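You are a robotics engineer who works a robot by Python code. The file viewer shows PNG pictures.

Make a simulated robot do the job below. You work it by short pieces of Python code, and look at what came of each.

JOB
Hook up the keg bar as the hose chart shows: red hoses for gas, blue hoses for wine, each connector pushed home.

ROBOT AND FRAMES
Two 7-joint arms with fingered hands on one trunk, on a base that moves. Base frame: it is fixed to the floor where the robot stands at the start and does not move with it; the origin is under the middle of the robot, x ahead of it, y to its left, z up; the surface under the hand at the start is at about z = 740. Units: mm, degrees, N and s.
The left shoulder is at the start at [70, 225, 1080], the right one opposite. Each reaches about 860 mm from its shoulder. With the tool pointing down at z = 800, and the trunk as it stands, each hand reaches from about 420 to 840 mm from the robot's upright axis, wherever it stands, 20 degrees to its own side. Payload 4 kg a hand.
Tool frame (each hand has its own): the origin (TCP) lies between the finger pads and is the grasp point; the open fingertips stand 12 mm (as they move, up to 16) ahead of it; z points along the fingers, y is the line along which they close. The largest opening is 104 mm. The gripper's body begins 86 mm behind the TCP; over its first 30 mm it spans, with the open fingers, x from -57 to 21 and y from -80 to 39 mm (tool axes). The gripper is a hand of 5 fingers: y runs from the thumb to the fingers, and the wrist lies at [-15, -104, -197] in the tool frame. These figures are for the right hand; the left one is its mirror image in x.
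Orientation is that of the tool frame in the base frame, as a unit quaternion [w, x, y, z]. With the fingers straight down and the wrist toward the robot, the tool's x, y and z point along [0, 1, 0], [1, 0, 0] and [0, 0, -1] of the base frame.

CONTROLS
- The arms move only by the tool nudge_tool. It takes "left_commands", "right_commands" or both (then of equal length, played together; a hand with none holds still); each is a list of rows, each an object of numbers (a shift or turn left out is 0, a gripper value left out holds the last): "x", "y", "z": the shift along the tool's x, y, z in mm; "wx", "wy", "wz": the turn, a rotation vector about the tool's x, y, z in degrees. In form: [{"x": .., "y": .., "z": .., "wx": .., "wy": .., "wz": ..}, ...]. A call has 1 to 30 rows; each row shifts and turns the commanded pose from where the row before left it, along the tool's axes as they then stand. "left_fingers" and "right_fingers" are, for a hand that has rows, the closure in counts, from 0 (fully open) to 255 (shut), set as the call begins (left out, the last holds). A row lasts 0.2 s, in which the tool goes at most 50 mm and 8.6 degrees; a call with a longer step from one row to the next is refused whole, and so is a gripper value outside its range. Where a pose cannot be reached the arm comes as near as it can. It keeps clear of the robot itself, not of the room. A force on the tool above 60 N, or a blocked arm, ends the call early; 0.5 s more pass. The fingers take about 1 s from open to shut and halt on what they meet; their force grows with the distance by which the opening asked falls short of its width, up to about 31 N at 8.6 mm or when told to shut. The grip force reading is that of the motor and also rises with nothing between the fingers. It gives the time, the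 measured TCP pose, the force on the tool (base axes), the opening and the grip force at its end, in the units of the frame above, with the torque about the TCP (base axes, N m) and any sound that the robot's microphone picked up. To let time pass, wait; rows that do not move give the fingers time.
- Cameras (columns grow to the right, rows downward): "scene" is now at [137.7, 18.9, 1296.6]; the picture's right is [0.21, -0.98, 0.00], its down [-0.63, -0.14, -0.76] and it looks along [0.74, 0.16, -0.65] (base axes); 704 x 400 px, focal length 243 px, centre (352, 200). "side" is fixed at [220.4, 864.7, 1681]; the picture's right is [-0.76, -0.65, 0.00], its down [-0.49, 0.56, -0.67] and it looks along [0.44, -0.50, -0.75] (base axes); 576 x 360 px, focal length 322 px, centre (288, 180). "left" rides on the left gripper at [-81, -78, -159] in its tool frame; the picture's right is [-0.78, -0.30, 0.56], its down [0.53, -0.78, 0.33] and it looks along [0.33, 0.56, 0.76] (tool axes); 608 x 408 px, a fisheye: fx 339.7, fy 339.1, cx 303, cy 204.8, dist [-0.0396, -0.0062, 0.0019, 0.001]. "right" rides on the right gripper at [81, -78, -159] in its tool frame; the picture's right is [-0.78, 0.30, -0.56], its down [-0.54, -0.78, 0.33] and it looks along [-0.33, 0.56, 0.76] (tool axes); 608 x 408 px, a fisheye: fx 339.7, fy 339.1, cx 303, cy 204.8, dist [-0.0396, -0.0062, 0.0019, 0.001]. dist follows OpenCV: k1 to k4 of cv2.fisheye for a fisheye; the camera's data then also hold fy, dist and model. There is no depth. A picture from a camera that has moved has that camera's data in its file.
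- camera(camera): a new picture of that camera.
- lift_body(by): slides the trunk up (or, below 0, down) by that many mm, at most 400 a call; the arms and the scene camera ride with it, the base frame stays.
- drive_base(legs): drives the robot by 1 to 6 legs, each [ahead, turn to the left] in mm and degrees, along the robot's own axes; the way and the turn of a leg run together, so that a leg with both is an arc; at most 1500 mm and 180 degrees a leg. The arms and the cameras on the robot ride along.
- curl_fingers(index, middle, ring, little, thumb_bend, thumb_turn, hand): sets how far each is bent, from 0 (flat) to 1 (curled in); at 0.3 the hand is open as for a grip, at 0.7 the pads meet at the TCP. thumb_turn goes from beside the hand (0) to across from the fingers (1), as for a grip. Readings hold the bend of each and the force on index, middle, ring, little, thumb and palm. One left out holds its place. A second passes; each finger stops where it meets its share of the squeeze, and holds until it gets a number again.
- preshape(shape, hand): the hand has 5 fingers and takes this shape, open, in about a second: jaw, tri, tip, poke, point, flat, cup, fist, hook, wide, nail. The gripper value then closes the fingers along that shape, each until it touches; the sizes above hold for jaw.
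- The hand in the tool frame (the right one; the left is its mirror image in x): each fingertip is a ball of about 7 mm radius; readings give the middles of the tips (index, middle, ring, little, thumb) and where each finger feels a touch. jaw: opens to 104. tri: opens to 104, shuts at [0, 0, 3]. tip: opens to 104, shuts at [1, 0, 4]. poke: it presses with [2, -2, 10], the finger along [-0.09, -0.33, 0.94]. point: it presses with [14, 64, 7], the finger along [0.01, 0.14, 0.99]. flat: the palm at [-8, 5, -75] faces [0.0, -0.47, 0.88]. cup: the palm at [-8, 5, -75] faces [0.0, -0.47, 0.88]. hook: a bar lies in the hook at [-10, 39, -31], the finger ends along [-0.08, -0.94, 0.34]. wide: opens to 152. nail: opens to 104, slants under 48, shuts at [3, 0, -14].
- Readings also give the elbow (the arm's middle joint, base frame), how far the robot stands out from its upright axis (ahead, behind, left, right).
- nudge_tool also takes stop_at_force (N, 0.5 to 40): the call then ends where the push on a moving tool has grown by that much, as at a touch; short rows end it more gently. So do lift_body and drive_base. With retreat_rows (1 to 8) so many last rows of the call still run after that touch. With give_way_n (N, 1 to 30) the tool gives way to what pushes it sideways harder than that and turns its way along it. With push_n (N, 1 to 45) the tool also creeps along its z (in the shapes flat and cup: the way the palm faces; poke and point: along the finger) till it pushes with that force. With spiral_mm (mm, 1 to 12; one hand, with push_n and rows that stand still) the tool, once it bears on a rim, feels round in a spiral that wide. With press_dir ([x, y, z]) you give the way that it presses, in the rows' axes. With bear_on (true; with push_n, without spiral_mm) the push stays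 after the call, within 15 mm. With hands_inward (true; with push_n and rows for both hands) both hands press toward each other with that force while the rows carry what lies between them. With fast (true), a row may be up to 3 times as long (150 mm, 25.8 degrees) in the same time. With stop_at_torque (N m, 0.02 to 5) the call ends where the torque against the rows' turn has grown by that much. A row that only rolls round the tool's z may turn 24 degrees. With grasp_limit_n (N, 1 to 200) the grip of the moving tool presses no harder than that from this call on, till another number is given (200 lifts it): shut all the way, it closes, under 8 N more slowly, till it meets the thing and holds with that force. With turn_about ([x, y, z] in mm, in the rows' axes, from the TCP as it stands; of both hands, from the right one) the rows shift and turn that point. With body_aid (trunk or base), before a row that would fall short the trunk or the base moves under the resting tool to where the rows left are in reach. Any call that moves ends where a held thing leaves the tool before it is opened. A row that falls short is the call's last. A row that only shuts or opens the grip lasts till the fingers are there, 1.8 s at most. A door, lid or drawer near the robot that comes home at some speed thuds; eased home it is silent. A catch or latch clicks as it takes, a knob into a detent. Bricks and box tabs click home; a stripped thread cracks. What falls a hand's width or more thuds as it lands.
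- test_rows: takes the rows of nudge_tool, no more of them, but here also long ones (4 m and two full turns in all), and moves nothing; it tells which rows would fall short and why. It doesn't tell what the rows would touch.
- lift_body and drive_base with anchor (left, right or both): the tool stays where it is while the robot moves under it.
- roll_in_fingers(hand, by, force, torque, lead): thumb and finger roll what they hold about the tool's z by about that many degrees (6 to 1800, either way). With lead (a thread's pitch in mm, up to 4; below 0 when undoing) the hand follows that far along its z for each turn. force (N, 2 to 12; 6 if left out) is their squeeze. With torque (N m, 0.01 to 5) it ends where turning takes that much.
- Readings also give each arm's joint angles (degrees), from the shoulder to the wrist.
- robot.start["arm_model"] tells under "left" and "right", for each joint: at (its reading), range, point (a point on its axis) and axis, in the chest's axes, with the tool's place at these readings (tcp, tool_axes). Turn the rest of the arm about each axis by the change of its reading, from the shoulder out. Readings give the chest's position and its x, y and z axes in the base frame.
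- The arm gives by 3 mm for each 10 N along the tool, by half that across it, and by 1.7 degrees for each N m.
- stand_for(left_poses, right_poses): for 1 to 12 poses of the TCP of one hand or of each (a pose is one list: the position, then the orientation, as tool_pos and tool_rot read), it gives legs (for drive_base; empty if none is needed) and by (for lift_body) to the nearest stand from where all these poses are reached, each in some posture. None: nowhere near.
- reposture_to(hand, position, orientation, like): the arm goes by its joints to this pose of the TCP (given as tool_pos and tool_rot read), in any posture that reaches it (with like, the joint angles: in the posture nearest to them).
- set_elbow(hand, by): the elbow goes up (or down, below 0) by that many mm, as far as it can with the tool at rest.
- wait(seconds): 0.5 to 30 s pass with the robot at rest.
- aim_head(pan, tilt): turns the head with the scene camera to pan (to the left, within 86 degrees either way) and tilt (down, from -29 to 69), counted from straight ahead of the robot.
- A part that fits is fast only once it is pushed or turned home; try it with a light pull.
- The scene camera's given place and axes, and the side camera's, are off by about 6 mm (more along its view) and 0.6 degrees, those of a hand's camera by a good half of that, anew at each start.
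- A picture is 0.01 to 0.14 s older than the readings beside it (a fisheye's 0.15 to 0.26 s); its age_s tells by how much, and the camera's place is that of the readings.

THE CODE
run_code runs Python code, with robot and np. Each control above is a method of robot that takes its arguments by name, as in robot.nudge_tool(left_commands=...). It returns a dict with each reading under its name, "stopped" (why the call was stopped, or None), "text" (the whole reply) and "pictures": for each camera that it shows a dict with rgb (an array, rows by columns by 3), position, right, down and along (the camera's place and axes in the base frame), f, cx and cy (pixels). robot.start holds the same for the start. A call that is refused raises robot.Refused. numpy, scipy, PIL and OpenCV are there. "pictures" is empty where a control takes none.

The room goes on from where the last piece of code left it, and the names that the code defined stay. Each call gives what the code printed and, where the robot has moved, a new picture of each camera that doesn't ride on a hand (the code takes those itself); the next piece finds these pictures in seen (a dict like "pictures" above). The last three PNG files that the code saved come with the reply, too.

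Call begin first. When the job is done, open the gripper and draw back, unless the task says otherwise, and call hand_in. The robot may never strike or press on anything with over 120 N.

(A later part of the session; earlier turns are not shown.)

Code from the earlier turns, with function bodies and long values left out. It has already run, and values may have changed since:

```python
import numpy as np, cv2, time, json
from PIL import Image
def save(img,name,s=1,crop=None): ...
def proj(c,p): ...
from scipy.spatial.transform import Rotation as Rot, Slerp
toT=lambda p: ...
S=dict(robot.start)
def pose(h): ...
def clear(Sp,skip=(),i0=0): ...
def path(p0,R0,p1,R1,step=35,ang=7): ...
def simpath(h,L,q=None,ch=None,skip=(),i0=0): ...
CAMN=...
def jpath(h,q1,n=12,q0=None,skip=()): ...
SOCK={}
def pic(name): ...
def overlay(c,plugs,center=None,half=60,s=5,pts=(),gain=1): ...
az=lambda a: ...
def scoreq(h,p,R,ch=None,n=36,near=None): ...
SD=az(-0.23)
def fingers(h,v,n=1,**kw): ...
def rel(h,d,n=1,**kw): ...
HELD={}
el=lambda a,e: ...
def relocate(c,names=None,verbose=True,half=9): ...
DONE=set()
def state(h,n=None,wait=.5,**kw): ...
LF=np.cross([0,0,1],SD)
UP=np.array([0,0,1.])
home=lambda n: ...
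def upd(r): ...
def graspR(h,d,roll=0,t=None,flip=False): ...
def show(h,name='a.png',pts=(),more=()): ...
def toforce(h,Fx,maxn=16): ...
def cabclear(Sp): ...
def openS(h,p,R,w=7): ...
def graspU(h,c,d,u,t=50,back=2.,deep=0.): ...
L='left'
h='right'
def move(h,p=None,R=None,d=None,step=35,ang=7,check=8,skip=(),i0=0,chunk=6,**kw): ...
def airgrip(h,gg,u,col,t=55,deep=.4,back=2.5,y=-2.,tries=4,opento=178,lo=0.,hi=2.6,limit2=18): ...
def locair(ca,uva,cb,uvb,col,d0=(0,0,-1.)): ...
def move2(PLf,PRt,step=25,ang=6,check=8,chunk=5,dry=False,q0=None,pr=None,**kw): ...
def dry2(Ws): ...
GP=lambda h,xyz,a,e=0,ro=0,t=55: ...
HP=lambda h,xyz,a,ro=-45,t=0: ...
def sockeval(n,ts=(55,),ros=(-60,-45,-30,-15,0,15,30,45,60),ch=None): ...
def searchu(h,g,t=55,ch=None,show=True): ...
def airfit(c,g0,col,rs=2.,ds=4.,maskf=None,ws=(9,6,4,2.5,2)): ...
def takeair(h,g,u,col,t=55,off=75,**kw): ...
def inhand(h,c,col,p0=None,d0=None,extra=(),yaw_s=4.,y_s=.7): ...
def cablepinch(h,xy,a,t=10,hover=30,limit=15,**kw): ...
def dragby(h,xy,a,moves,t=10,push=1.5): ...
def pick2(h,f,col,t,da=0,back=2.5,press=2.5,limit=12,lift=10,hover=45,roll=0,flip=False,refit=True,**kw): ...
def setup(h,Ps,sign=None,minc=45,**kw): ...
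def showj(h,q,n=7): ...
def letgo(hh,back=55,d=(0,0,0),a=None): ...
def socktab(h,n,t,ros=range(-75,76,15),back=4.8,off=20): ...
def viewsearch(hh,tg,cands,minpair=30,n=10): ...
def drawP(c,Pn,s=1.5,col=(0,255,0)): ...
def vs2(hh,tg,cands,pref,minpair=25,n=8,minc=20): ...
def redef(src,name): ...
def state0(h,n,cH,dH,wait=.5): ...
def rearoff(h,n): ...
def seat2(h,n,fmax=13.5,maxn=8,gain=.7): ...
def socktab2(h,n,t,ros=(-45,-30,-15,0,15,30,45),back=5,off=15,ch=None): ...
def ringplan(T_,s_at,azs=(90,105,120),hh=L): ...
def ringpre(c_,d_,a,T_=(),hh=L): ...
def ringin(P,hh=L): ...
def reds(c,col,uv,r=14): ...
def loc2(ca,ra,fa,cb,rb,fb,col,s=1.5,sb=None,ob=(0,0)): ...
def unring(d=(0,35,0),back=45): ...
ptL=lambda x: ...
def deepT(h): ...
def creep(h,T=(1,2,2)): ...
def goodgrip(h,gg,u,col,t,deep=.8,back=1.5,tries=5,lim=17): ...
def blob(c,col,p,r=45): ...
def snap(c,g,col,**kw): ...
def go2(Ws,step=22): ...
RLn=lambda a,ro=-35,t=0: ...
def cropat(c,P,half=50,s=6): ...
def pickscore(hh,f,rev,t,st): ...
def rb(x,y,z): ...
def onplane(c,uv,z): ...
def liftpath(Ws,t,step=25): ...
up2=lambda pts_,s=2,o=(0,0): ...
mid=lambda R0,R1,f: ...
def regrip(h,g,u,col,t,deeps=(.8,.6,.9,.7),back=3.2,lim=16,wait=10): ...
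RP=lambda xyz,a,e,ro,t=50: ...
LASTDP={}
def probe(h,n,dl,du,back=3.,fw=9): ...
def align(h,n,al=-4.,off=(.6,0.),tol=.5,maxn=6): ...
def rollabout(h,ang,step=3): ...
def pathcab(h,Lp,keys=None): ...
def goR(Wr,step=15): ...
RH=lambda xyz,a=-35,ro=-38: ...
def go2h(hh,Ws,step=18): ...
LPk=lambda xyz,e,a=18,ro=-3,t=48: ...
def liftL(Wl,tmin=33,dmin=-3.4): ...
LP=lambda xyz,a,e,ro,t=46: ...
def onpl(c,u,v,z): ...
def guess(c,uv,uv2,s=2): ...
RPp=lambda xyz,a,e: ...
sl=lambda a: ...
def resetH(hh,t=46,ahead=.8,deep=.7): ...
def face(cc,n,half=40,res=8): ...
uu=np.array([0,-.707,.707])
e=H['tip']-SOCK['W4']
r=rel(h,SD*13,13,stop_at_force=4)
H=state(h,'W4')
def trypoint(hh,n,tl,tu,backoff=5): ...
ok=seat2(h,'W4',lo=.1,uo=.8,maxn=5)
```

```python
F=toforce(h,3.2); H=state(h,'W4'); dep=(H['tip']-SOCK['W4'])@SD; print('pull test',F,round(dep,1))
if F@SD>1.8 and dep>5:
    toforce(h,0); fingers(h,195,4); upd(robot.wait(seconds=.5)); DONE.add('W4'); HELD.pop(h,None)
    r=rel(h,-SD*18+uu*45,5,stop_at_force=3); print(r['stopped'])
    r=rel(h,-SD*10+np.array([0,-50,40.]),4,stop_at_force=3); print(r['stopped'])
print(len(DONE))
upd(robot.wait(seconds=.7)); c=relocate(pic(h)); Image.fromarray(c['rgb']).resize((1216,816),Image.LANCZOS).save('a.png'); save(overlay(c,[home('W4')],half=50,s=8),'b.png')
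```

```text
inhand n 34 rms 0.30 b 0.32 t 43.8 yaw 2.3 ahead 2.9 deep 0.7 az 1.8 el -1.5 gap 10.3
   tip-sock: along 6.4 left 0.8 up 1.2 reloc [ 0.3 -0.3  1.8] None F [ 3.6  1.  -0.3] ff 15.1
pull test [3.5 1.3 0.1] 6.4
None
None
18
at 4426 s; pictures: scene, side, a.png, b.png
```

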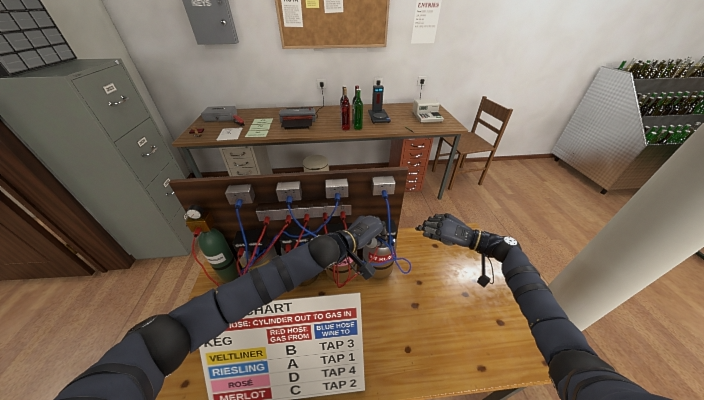

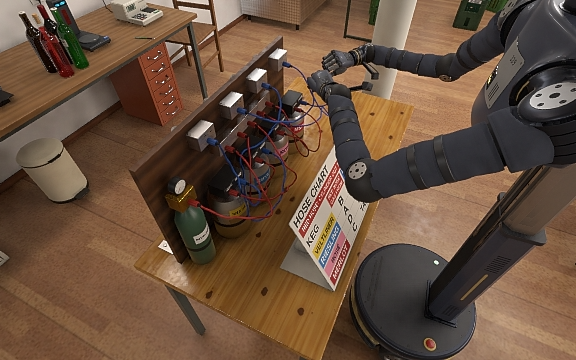

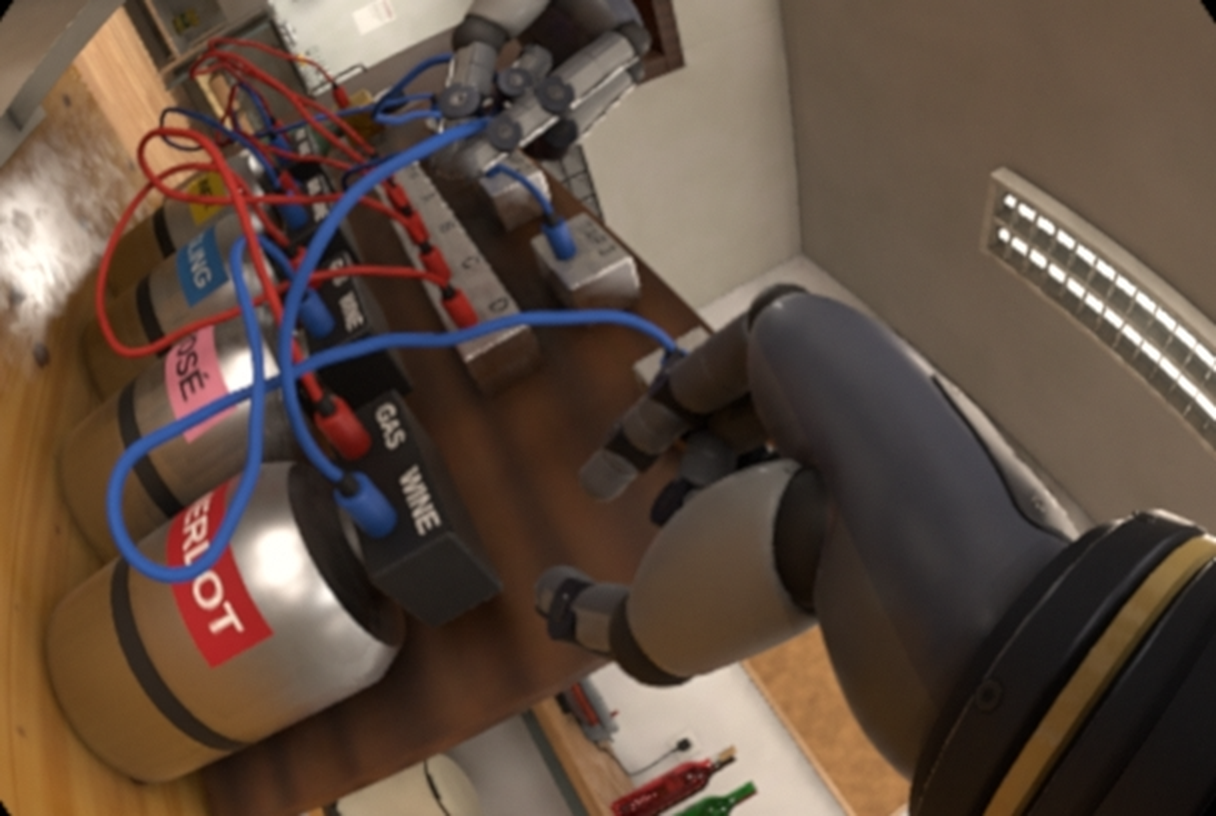

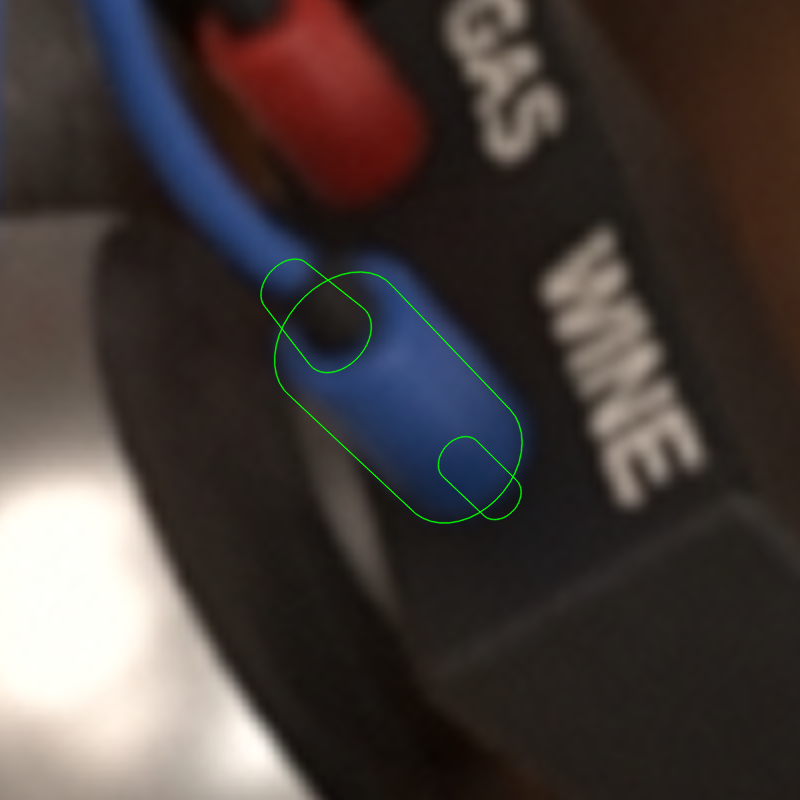

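```python
fingers(L,110,4); upd(robot.wait(seconds=1))
p_,R_=pose(L); r=move(L,p_-R_[:,2]*30+R_[:,1]*8,step=10,stop_at_force=2.5,check=None); print(r['stopped'],toT(S['left_force']),S['left_finger forces'])
c=pic(h); im1=c['rgb'][0:250,100:420]
if not r['stopped']:
    p_,R_=pose(L); r=move(L,p_-R_[:,2]*45-R_[:,1]*28,step=10,stop_at_force=2.5,check=None); print(r['stopped'],toT(S['left_force']),S['left_finger forces'])
upd(robot.wait(seconds=1)); c=pic(h); im2=c['rgb'][0:250,100:420]
Image.fromarray(np.hstack([im1,im2])).resize((1600,625),Image.LANCZOS).save('a.png')
cl_=pic(L); Image.fromarray(cl_['rgb']).resize((1216,816),Image.LANCZOS).save('b.png')
```

```text
None [0.3 0.4 0.3] [0.1, 0.0, 0.1, 0.0, 0.1, 0.0]
None [-0.  -0.1 -0.9] [0.0, 0.0, 0.0, 0.0, 0.1, 0.0]
at 4434 s; pictures: scene, side, a.png, b.png
```

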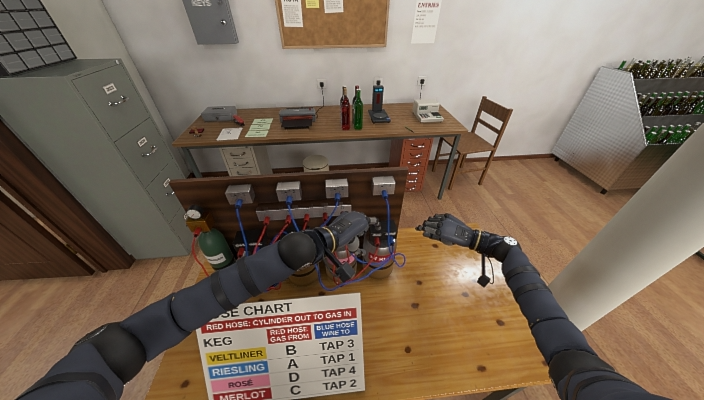

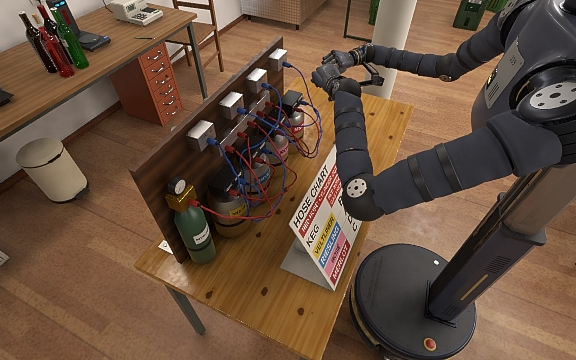

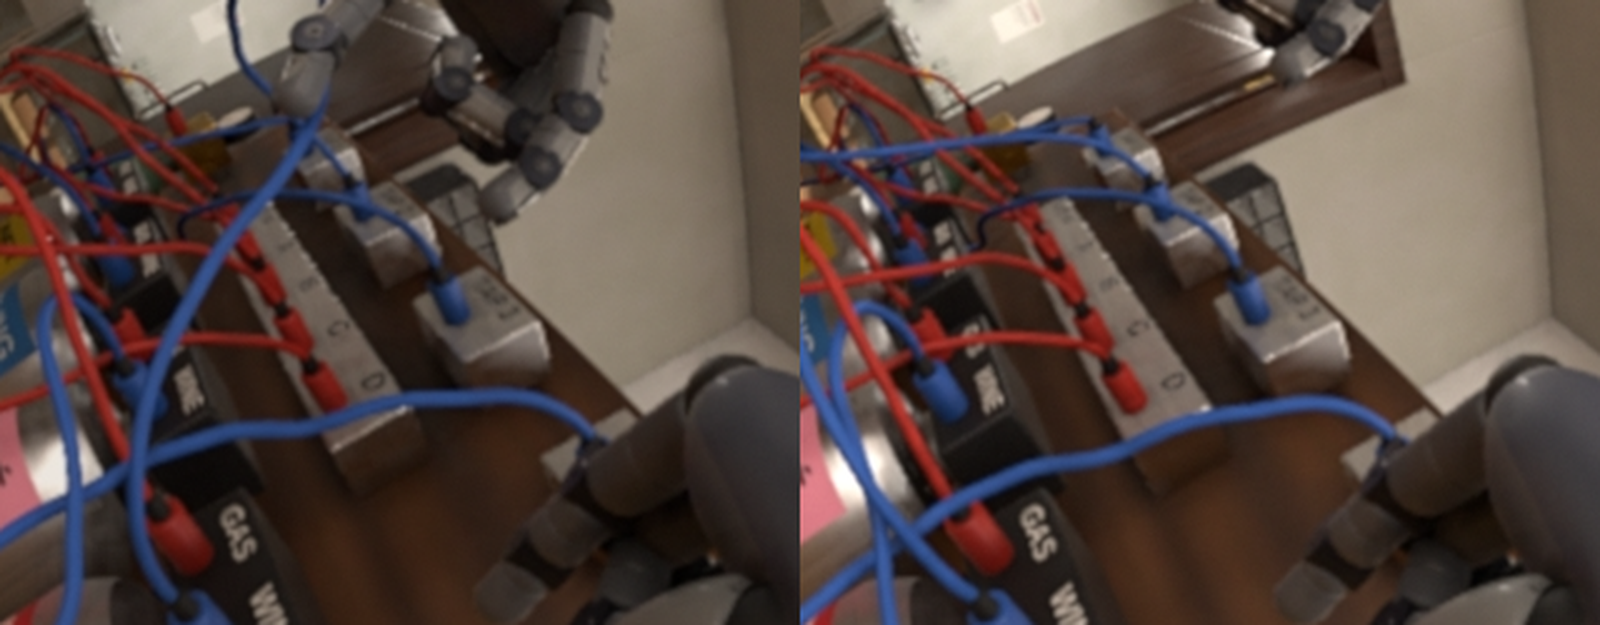

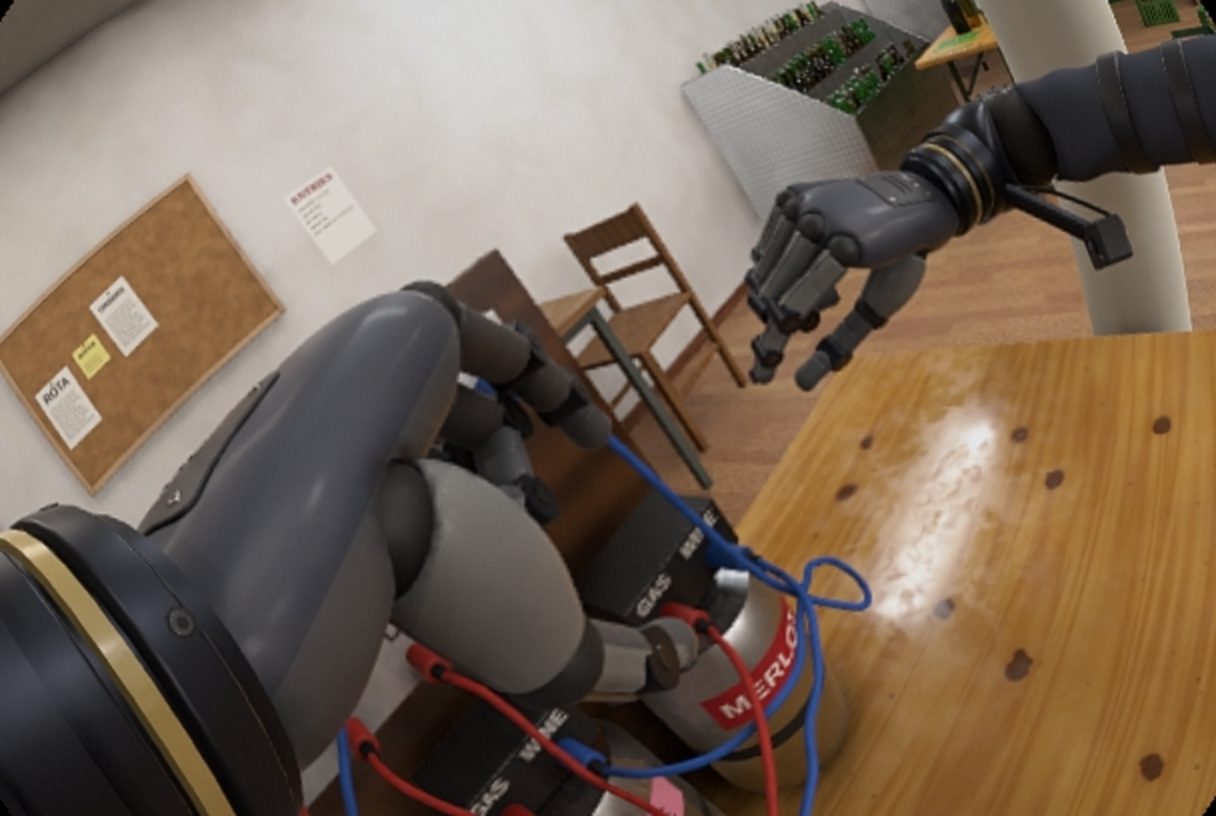

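```python
LASTDP.clear()
p_,R_=pose(L); move(L,p_+[-10,40,110],R_)
p_,R_=pose(h); move(h,p_+[-60,-80,90],R_)
Pv=lambda y_:graspU(L,(790,y_,1200),(0,0,-1.),az(65),t=46)
pics=[]
for y_ in (-40,160,380):
    s=simpath(L,path(*pose(L),*Pv(y_))); print(y_,s)
    if s['ok'] and s['clear'][0]>40 and s['pair']>40:
        move(L,*Pv(y_),step=40); upd(robot.wait(seconds=.8)); pics.append(pic(L))
for k,c in enumerate(pics): Image.fromarray(c['rgb']).resize((1216,816),Image.LANCZOS).save('abc'[k]+'.png')
```

```text
-40 {'ok': True, 'clear': (76.9, 'taps', 7), 'self': 161, 'pair': 271, 'margin': 37, 'q': array([ 70.6,  16.3, -62.4,  71. ,  90.2, -53.9,  27.2])}
160 {'ok': True, 'clear': (76.8, 'taps', 7), 'self': 166, 'pair': 325, 'margin': 43, 'q': array([ 66.3,  34.9, -52.2,  69.8, 104. , -66.4,   7. ])}
off [ 1.8 -4.7 -4.2] 0.3
380 {'ok': True, 'clear': (73.2, 'taps', 7), 'self': 194, 'pair': 513, 'margin': 25, 'q': array([ 75.5,  38.1, -47.8,  30. , 110.3, -90.4, -25.3])}
off [-3.6  3.5  0.9] 0.4
at 4445 s; pictures: scene, side, a.png, b.png, c.png
```

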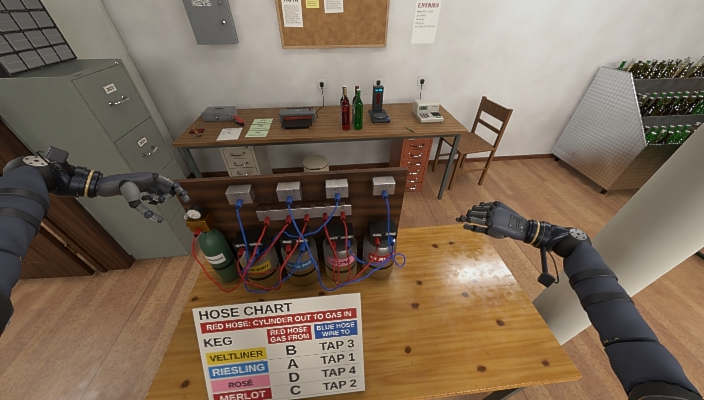

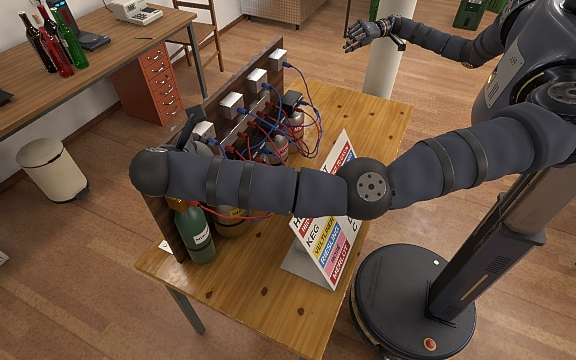

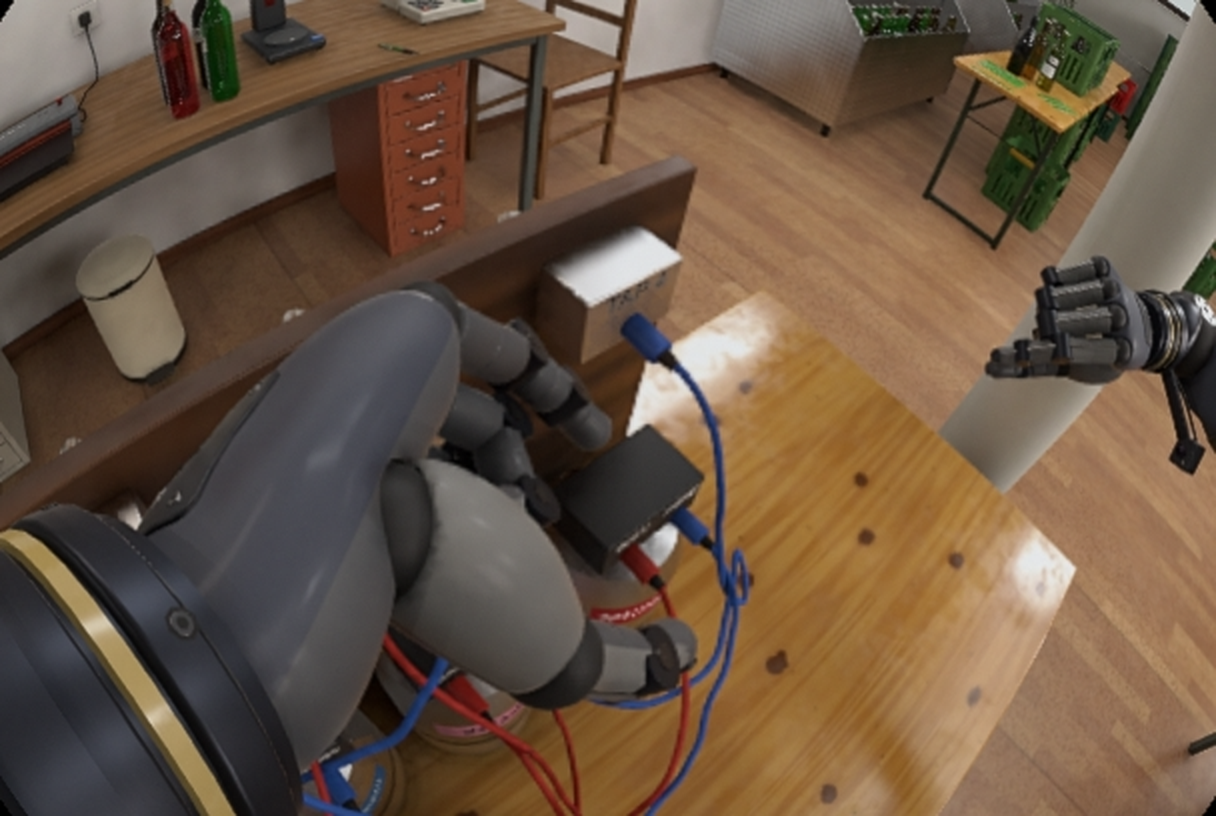

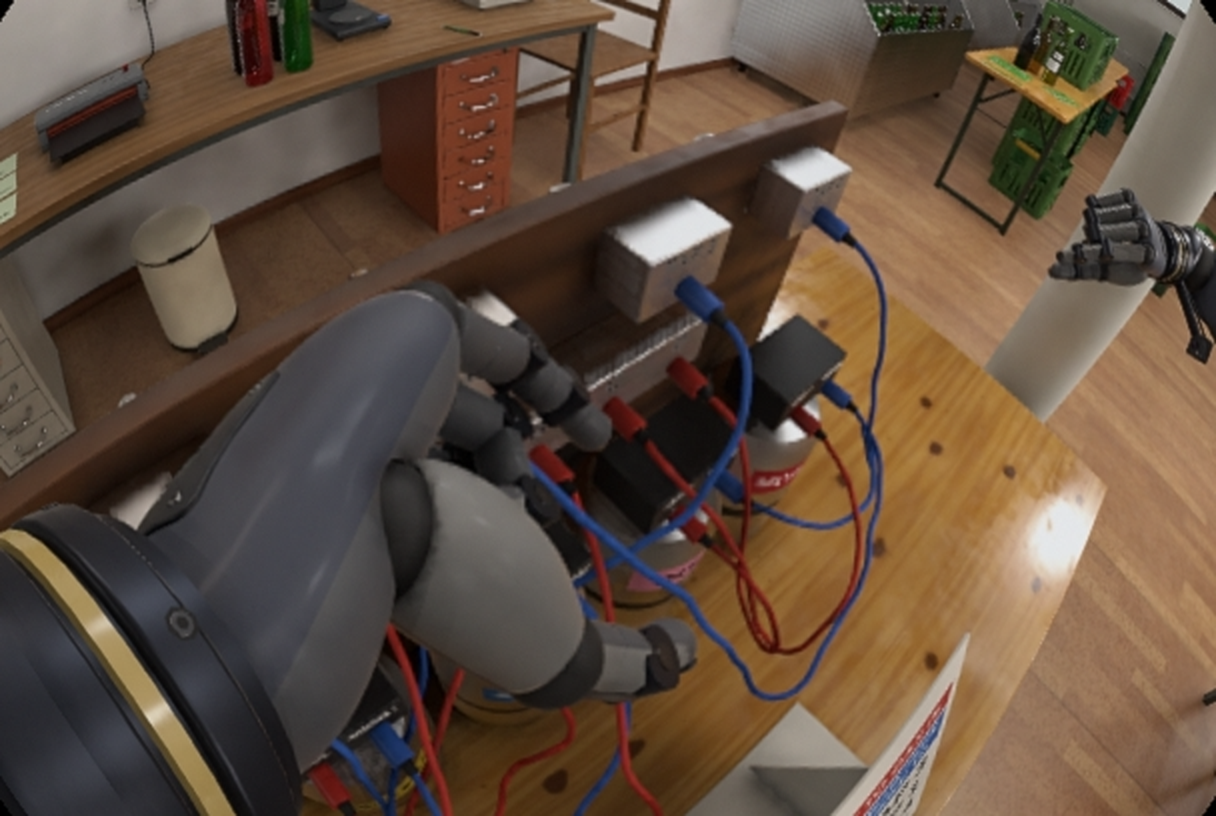

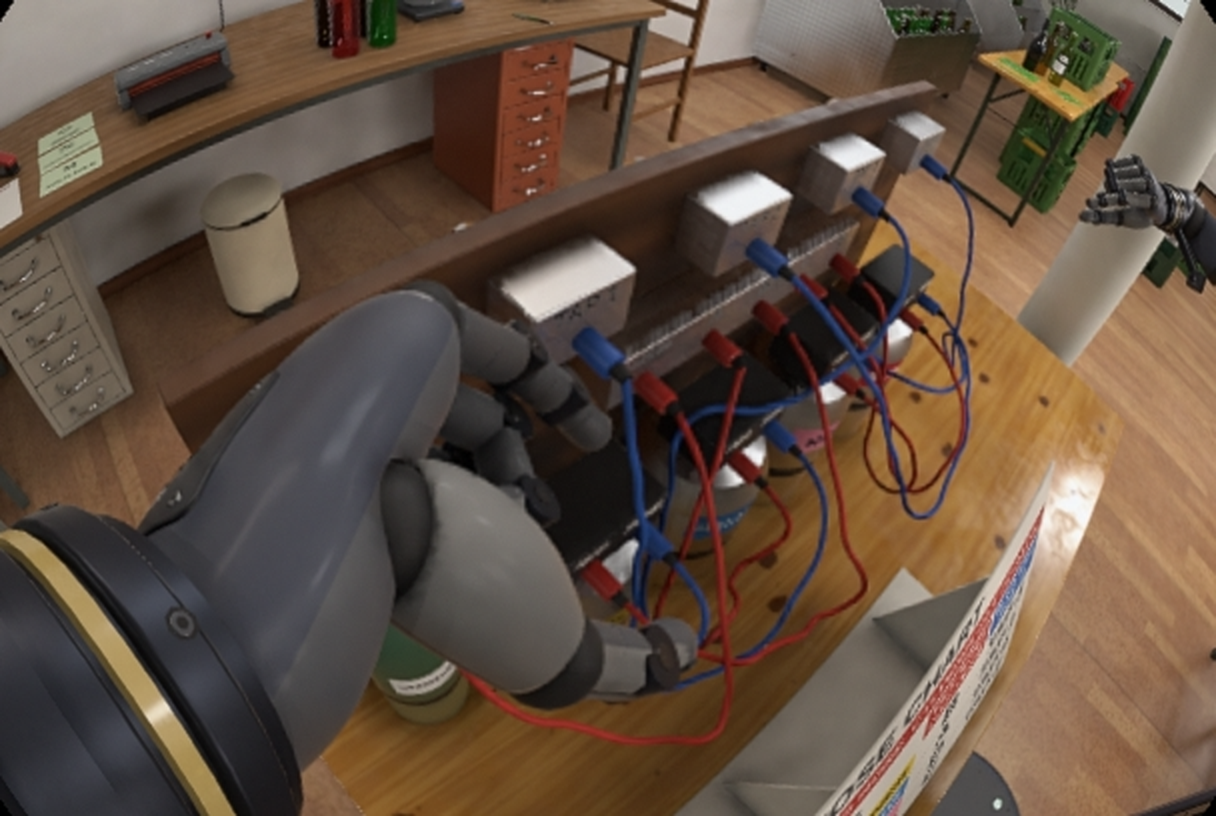

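```python
P=graspU(L,(700,500,1200),(0,0,-1.),az(100),t=46); s=simpath(L,path(*pose(L),*P)); print(s)
move(L,*P,step=40); upd(robot.wait(seconds=.8)); pics.append(pic(L))
P=LP((760,470,1160),0,-30,0); s=simpath(L,path(*pose(L),*P)); print(s)
if s['ok'] and s['clear'][0]>40: move(L,*P,step=40); upd(robot.wait(seconds=.8)); pics.append(pic(L))
tiles=[]
for n in ['T1','T2','T3','T4','OUT','IN','A','B','C','D','G1','W1','G2','W2','G3','W3','G4','W4']:
    col='b' if n[0] in 'TW' else 'r'; best=None
    for c in pics:
        uv=proj(c,home(n)[0])
        if not(15<uv[0]<593 and 15<uv[1]<393): continue
        try: g=airfit(c,home(n),col,rs=1,ds=2,ws=(3,2,2))
        except Exception: continue
        dist=np.linalg.norm(home(n)[0]-c['position']); sc_=len(g[3])*(1 if g[2]<.6 else .4)
        if best is None or sc_>best[0]: best=(sc_,c,g,dist)
    _,c,g,dist=best; print(n,'along %.1f'%((g[0]-home(n)[0])@SD),len(g[3]),round(g[2],2),round(dist))
    im=overlay(c,[home(n)],half=25,s=5,gain=1.2); cv2.putText(im,n,(5,22),0,.8,(255,255,0),2); tiles.append(im)
save(np.vstack([np.hstack(tiles[i:i+6]) for i in (0,6,12)]),'a.png')
```

```text
{'ok': True, 'clear': (116.8, 'cyl', 7), 'self': 213, 'pair': 621, 'margin': 29, 'q': array([ 42.3,  75.9, -35.4,  75.6, 120.1, -57. ,   3.4])}
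{'ok': True, 'clear': (136.2, 'cyl', 0), 'self': 218, 'pair': 627, 'margin': 20, 'q': array([  69.9,   48.6,  -45.2,   48.5,   99.8,  -94.9, -102.5])}
T1 along 0.4 44 0.3 357
T2 along 0.4 36 0.25 454
T3 along 0.9 41 0.28 394
T4 along 0.3 43 0.32 370
OUT along -0.1 40 0.22 374
IN along 0.7 29 0.34 451
A along 0.4 32 0.34 494
B along 0.3 29 0.4 535
C along 0.6 37 0.59 426
D along 0.0 34 0.39 459
G1 along 1.3 34 0.19 458
W1 along 1.3 37 0.22 422
G2 along 0.8 30 0.32 530
W2 along 1.7 28 0.19 560
G3 along -1.7 28 0.44 429
W3 along 5.2 23 0.31 509
G4 along 0.8 33 0.23 467
W4 along 0.5 33 0.26 489
at 4453 s; pictures: scene, side, a.png
```

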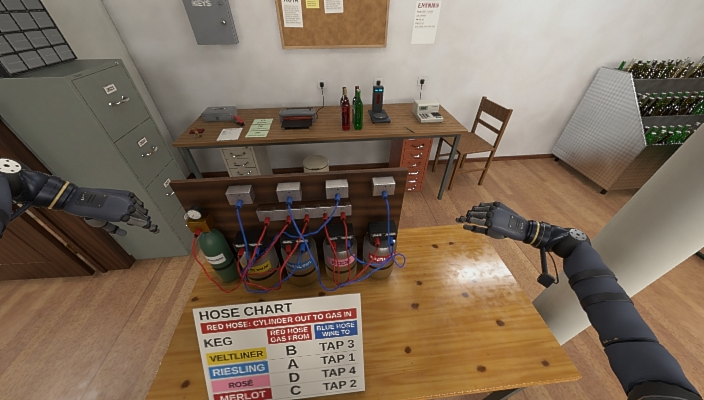

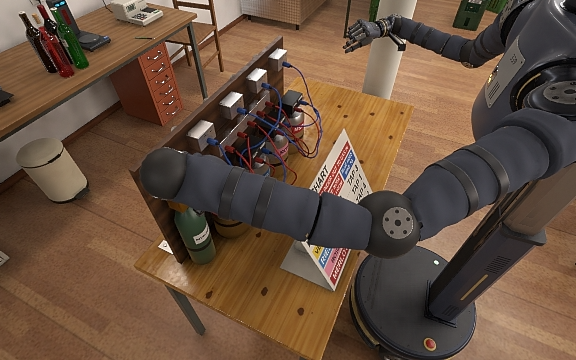

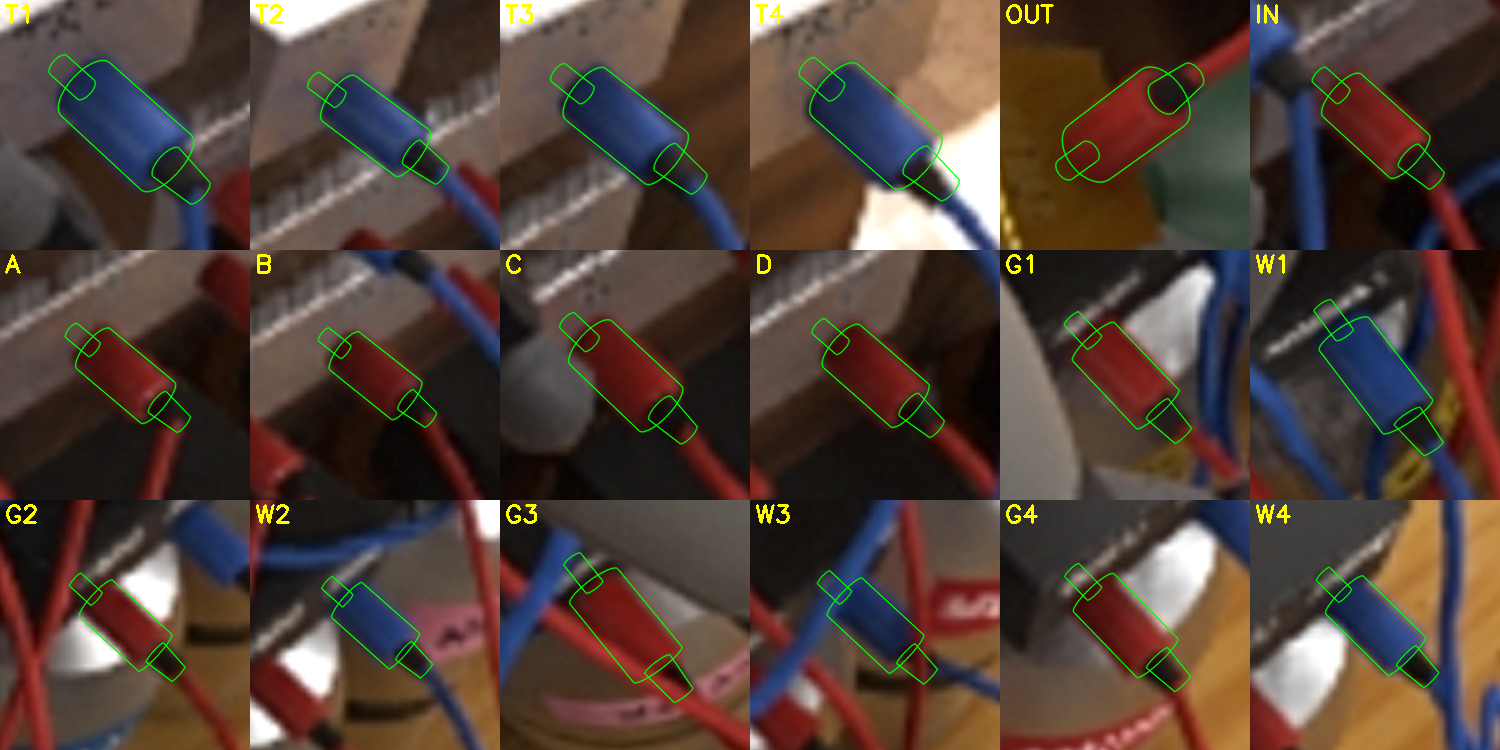

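```python
p_,R_=pose(L); move(L,p_+[-110,30,90],R_)
P=graspU(h,(750,-190,1170),(0,0,-1.),az(-70),t=44); s=simpath(h,path(*pose(h),*P)); print(s,pathcab(h,path(*pose(h),*P))['b3'])
move(h,*P,step=35); upd(robot.wait(seconds=.8)); c=pic(h); tiles=[]
for n in ('G3','W3','G4','W4'):
    col='b' if n[0] in 'TW' else 'r'; g=airfit(c,home(n),col,rs=1,ds=2,ws=(3,2,2)); print(n,'along %.1f'%((g[0]-home(n)[0])@SD),len(g[3]),round(g[2],2))
    im=overlay(c,[home(n)],half=25,s=7,gain=1.2); cv2.putText(im,n,(5,22),0,.8,(255,255,0),2); tiles.append(im)
save(np.hstack(tiles),'a.png'); Image.fromarray(c['rgb']).resize((1216,816),Image.LANCZOS).save('b.png')
```

```text
{'ok': True, 'clear': (97.8, 'plugs', 2), 'self': 202, 'pair': 653, 'margin': 34, 'q': array([ 43.7,  59. , -37.6,  91.4, 106.5, -57.5,  12.4])} (98, 2)
G3 along -1.4 31 0.25
W3 along 0.6 31 0.18
G4 along 0.0 0 9.0
W4 along 0.0 0 9.0
at 4459 s; pictures: scene, side, a.png, b.png
```

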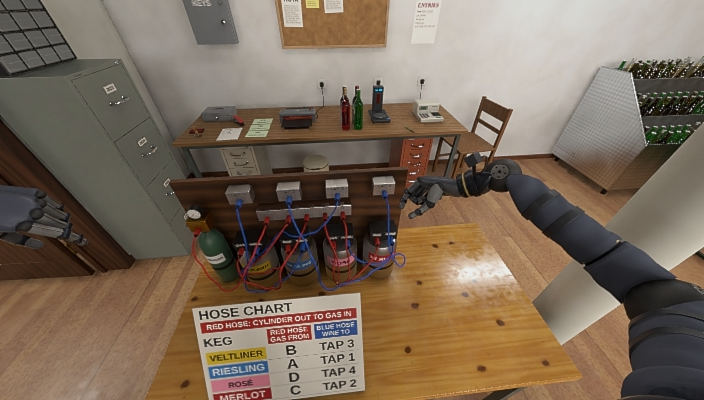

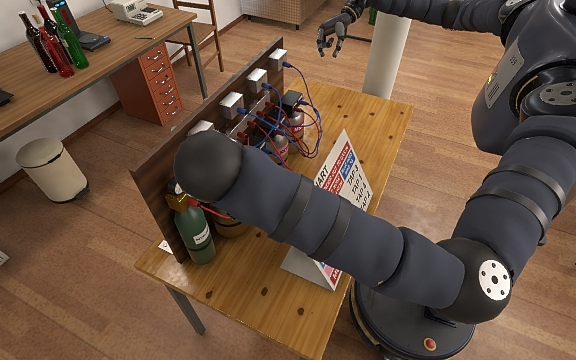

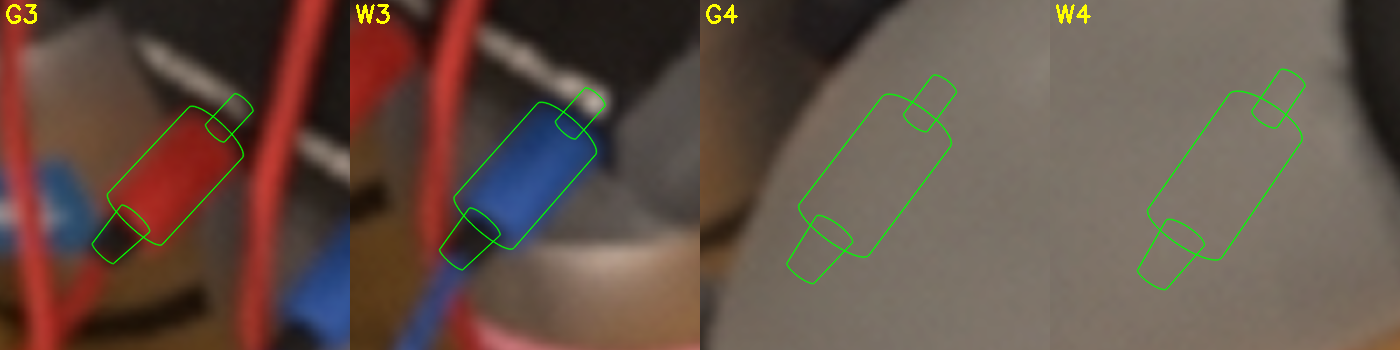

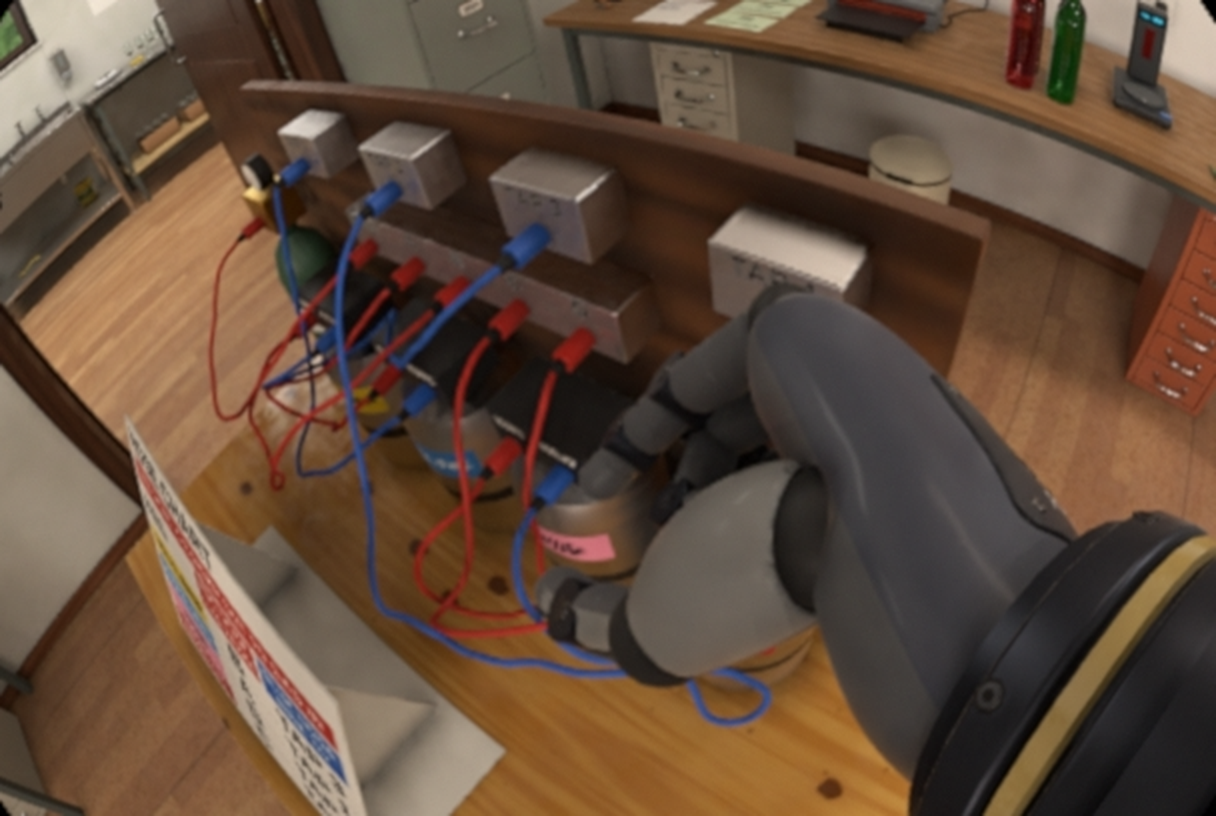

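```python
print({n:SOCK[n].round(1).tolist() for n in SOCK if n[0] in 'GW'})
cands=[]
for a in (-70,-90,-110,-130):
  for t in (20,35,50,65):
    for cy in (-60,-110,-160,-220):
      for cz in (1200,1250,1300):
        R=graspU(h,(0,0,0),(0,0,-1.),az(a),t=t)[1]; cam=np.array([843,cy,cz]); cands.append(((a,t,cy,cz),(cam-R@CAMN[h][0],R)))
res=viewsearch(h,SOCK['G3'],cands,n=8)
```

```text
{'W2': [845.3, 106.5, 961.2], 'G3': [844.9, 4.6, 961.3], 'G2': [845.6, 154.5, 961.1], 'G1': [846.0, 304.5, 961.1], 'W1': [845.8, 256.3, 961.0], 'W3': [844.6, -43.3, 961.3], 'G4': [844.5, -145.2, 961.3], 'W4': [844.3, -193.2, 961.3]}
at 4459 s; pictures: none, as the robot has not moved
```

```python
cands=[]
for a in (-40,-20,0,20,40):
  for e_ in (-50,-70,-90,-110,-130):
    for ro in (-60,-40,-20,0):
      for cam in [(835,-90,1230),(835,-150,1220),(835,-60,1290),(835,-220,1180),(825,-120,1260)]:
        R=graspR(h,el(a,e_) if e_>=-89 else el(a,-89.9),ro,t=46) if e_>=-90 else Rot.from_rotvec(np.radians(-90-e_)*np.cross(UP,az(a))).as_matrix()@graspR(h,el(a,-89.9),ro,t=46)
        cands.append(((a,e_,ro,cam),(np.array(cam,float)-R@CAMN[h][0],R)))
res=viewsearch(h,SOCK['G3'],cands,n=8)
```

```text
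at 4459 s; pictures: none, as the robot has not moved
```

```python
tg=home('G3')[0]; found=[]
for hh in (h,L):
    Rs=Rot.random(2500,random_state=1).as_matrix(); rs_=np.random.RandomState(2)
    for R in Rs:
        cam=np.array([rs_.uniform(790,850),tg[1]+rs_.uniform(-200,200),rs_.uniform(1100,1260)])
        C=R@CAMN[hh][1]; v=C.T@(tg-cam); d=np.linalg.norm(v)
        if v[2]/d<.72 or d>310: continue
        uv=np.array([303,205])+340*np.arccos(v[2]/d)*v[:2]/np.linalg.norm(v[:2])
        if not(30<uv[0]<580 and 30<uv[1]<380): continue
        P=(cam-R@CAMN[hh][0],R); A=openS(hh,*P,w=15); cl1=clear(A)[0]
        if cl1<22: continue
        w=(tg-cam)/d; B=A[:18]; s_=(B[:,:3]-cam)@w; occ=(np.linalg.norm(B[:,:3]-cam-s_[:,None]*w,axis=1)-B[:,3]).min()
        if occ<10 or min(v_[0] for v_ in cabclear(A).values())<25: continue
        sc_,q=scoreq(hh,*P,n=10)
        if sc_>15: found.append((abs(w[0])*300+d*.3,hh,P,q,cam.round(),round(d),w.round(2),round(cl1),round(sc_),uv.round()))
found.sort(key=lambda o:o[0])
for o in found[:10]: print(o[1],o[2][0].round(),o[3].round(),*o[4:],jpath(o[1],o[3]))
```

```text
left [ 702.   36. 1021.] [ 80.   6. -98.  57. -83.  91. -54.] [ 837.   45. 1161.] 204 [-0.  -0.2 -1. ] 47 24 [525. 130.] ((41.1, 'taps', 18), 151, 132)
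right [ 724.  -63. 1033.] [ 77.  22. -97.  49. 116. -82.  33.] [ 829.  -43. 1196.] 240 [ 0.   0.2 -1. ] 32 33 [317.  44.] ((29.2, 'plugs', 16), 174, 521)
right [ 803.  -65. 1037.] [  88.   14. -111.   74. -115.   86.  -47.] [ 830.   26. 1207.] 247 [ 0.  -0.1 -1. ] 46 29 [156. 301.] ((4.0, 'taps', 1), 167, 372)
right [ 790.  125. 1077.] [  85.   -6. -100.   33.  -60.   82.   14.] [ 840.   -8. 1210.] 249 [-0.   0.1 -1. ] 33 17 [ 91. 111.] ((-25.9, 'taps', 1), 138, 315)
right [ 821.   28. 1154.] [ 63.  30. -61.  73. -70.  63.  -3.] [ 841. -163. 1181.] 277 [-0.   0.6 -0.8] 42 45 [179.  31.] ((20.7, 'taps', 0), 178, 456)
left [ 789.  -57. 1133.] [  88.    9. -100.   61.  -55.   61.  -15.] [ 842.  104. 1228.] 285 [-0.  -0.3 -0.9] 72 32 [417.  51.] ((70.5, 'board', 0), 160, 115)
left [ 737.   -9. 1027.] [  82.    1. -100.   57.  -78.   81.    2.] [ 811.   83. 1181.] 235 [ 0.1 -0.3 -0.9] 56 24 [483. 247.] ((40.9, 'plugs', 18), 146, 111)
right [ 726.   96. 1053.] [  90.   -2. -110.   60.  -84.   85.  -35.] [ 816.  118. 1224.] 287 [ 0.1 -0.4 -0.9] 86 21 [241.  71.] ((2.8, 'taps', 1), 144, 261)
left [ 788.   31. 1064.] [  89.    5. -106.   69. -100.   79.   -6.] [ 818.   59. 1254.] 298 [ 0.1 -0.2 -1. ] 68 28 [377. 266.] ((64.3, 'plugs', 3), 153, 116)
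right [ 757.   16. 1037.] [  61.   31.  -73.   89. -115.   68.  -45.] [ 805.  -56. 1212.] 259 [ 0.1  0.2 -1. ] 52 45 [260. 142.] ((16.5, 'taps', 1), 175, 425)
at 4459 s; pictures: none, as the robot has not moved
```

```python
o=[f_ for f_ in found if f_[1]==h][0]; P=(o[2][0]+[0,0,25],o[2][1]); Pu=(P[0]+[-20,-40,120],P[1])
Lp=path(*pose(h),*Pu)+path(*Pu,*P); s=simpath(h,Lp); print(s,min(pathcab(h,Lp).values()))
if s['ok'] and s['clear'][0]>28 and s['margin']>10:
    move(h,*Pu,step=30); move(h,*P,step=20,stop_at_force=3); upd(robot.wait(seconds=.8)); c=pic(h); tiles=[]
    for n in ('G3','W3','G4','W2'):
        col='b' if n[0] in 'TW' else 'r'
        try: g=airfit(c,home(n),col,rs=1,ds=2,ws=(3,2,2)); print(n,'along %.1f'%((g[0]-home(n)[0])@SD),len(g[3]),round(g[2],2))
        except Exception as e: print(n,e)
        im=overlay(c,[home(n)],half=28,s=7,gain=1.4); cv2.putText(im,n,(5,22),0,.8,(255,255,0),2); tiles.append(im)
    save(np.hstack(tiles),'a.png'); Image.fromarray(c['rgb']).resize((1216,816),Image.LANCZOS).save('b.png')
```

```text
{'ok': True, 'clear': (42.5, 'plugs', 15), 'self': 165, 'pair': 517, 'margin': 8, 'q': array([ 66.6,  21.2, -65.9,  52.1,  91.1, -96.1,  38.4])} (44, 13)
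at 4459 s; pictures: none, as the robot has not moved
```

```python
for dz_,mid_ in ((25,40),(15,25),(0,25)):
    P=(o[2][0]+[0,0,dz_],o[2][1]); Pu=(P[0]+[-25,-60,mid_],P[1]); Lp=path(*pose(h),*Pu)+path(*Pu,*P); s=simpath(h,Lp); print(s,min(pathcab(h,Lp).values()))
    if s['ok'] and s['clear'][0]>28 and s['margin']>10: break
else: s=None
if s:
    move(h,*Pu,step=30); move(h,*P,step=20,stop_at_force=3); upd(robot.wait(seconds=.8)); c=pic(h); tiles=[]
    for n in ('G3','W3','G4','W2'):
        col='b' if n[0] in 'TW' else 'r'
        try: g=airfit(c,home(n),col,rs=1,ds=2,ws=(3,2,2)); print(n,'along %.1f'%((g[0]-home(n)[0])@SD),len(g[3]),round(g[2],2))
        except Exception as e: print(n,e)
        im=overlay(c,[home(n)],half=28,s=7,gain=1.4); cv2.putText(im,n,(5,22),0,.8,(255,255,0),2); tiles.append(im)
    save(np.hstack(tiles),'a.png'); Image.fromarray(c['rgb']).resize((1216,816),Image.LANCZOS).save('b.png')
```

```text
{'ok': True, 'clear': (42.5, 'plugs', 15), 'self': 164, 'pair': 517, 'margin': 14, 'q': array([ 66.4,  21.1, -65.2,  52.1,  90.6, -96.4,  38.4])} (40, 8)
G3 along 0.4 59 0.24
W3 along 2.2 32 0.2
G4 along 2.3 56 0.24
W2 along -0.4 22 0.73
at 4466 s; pictures: scene, side, a.png, b.png
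```

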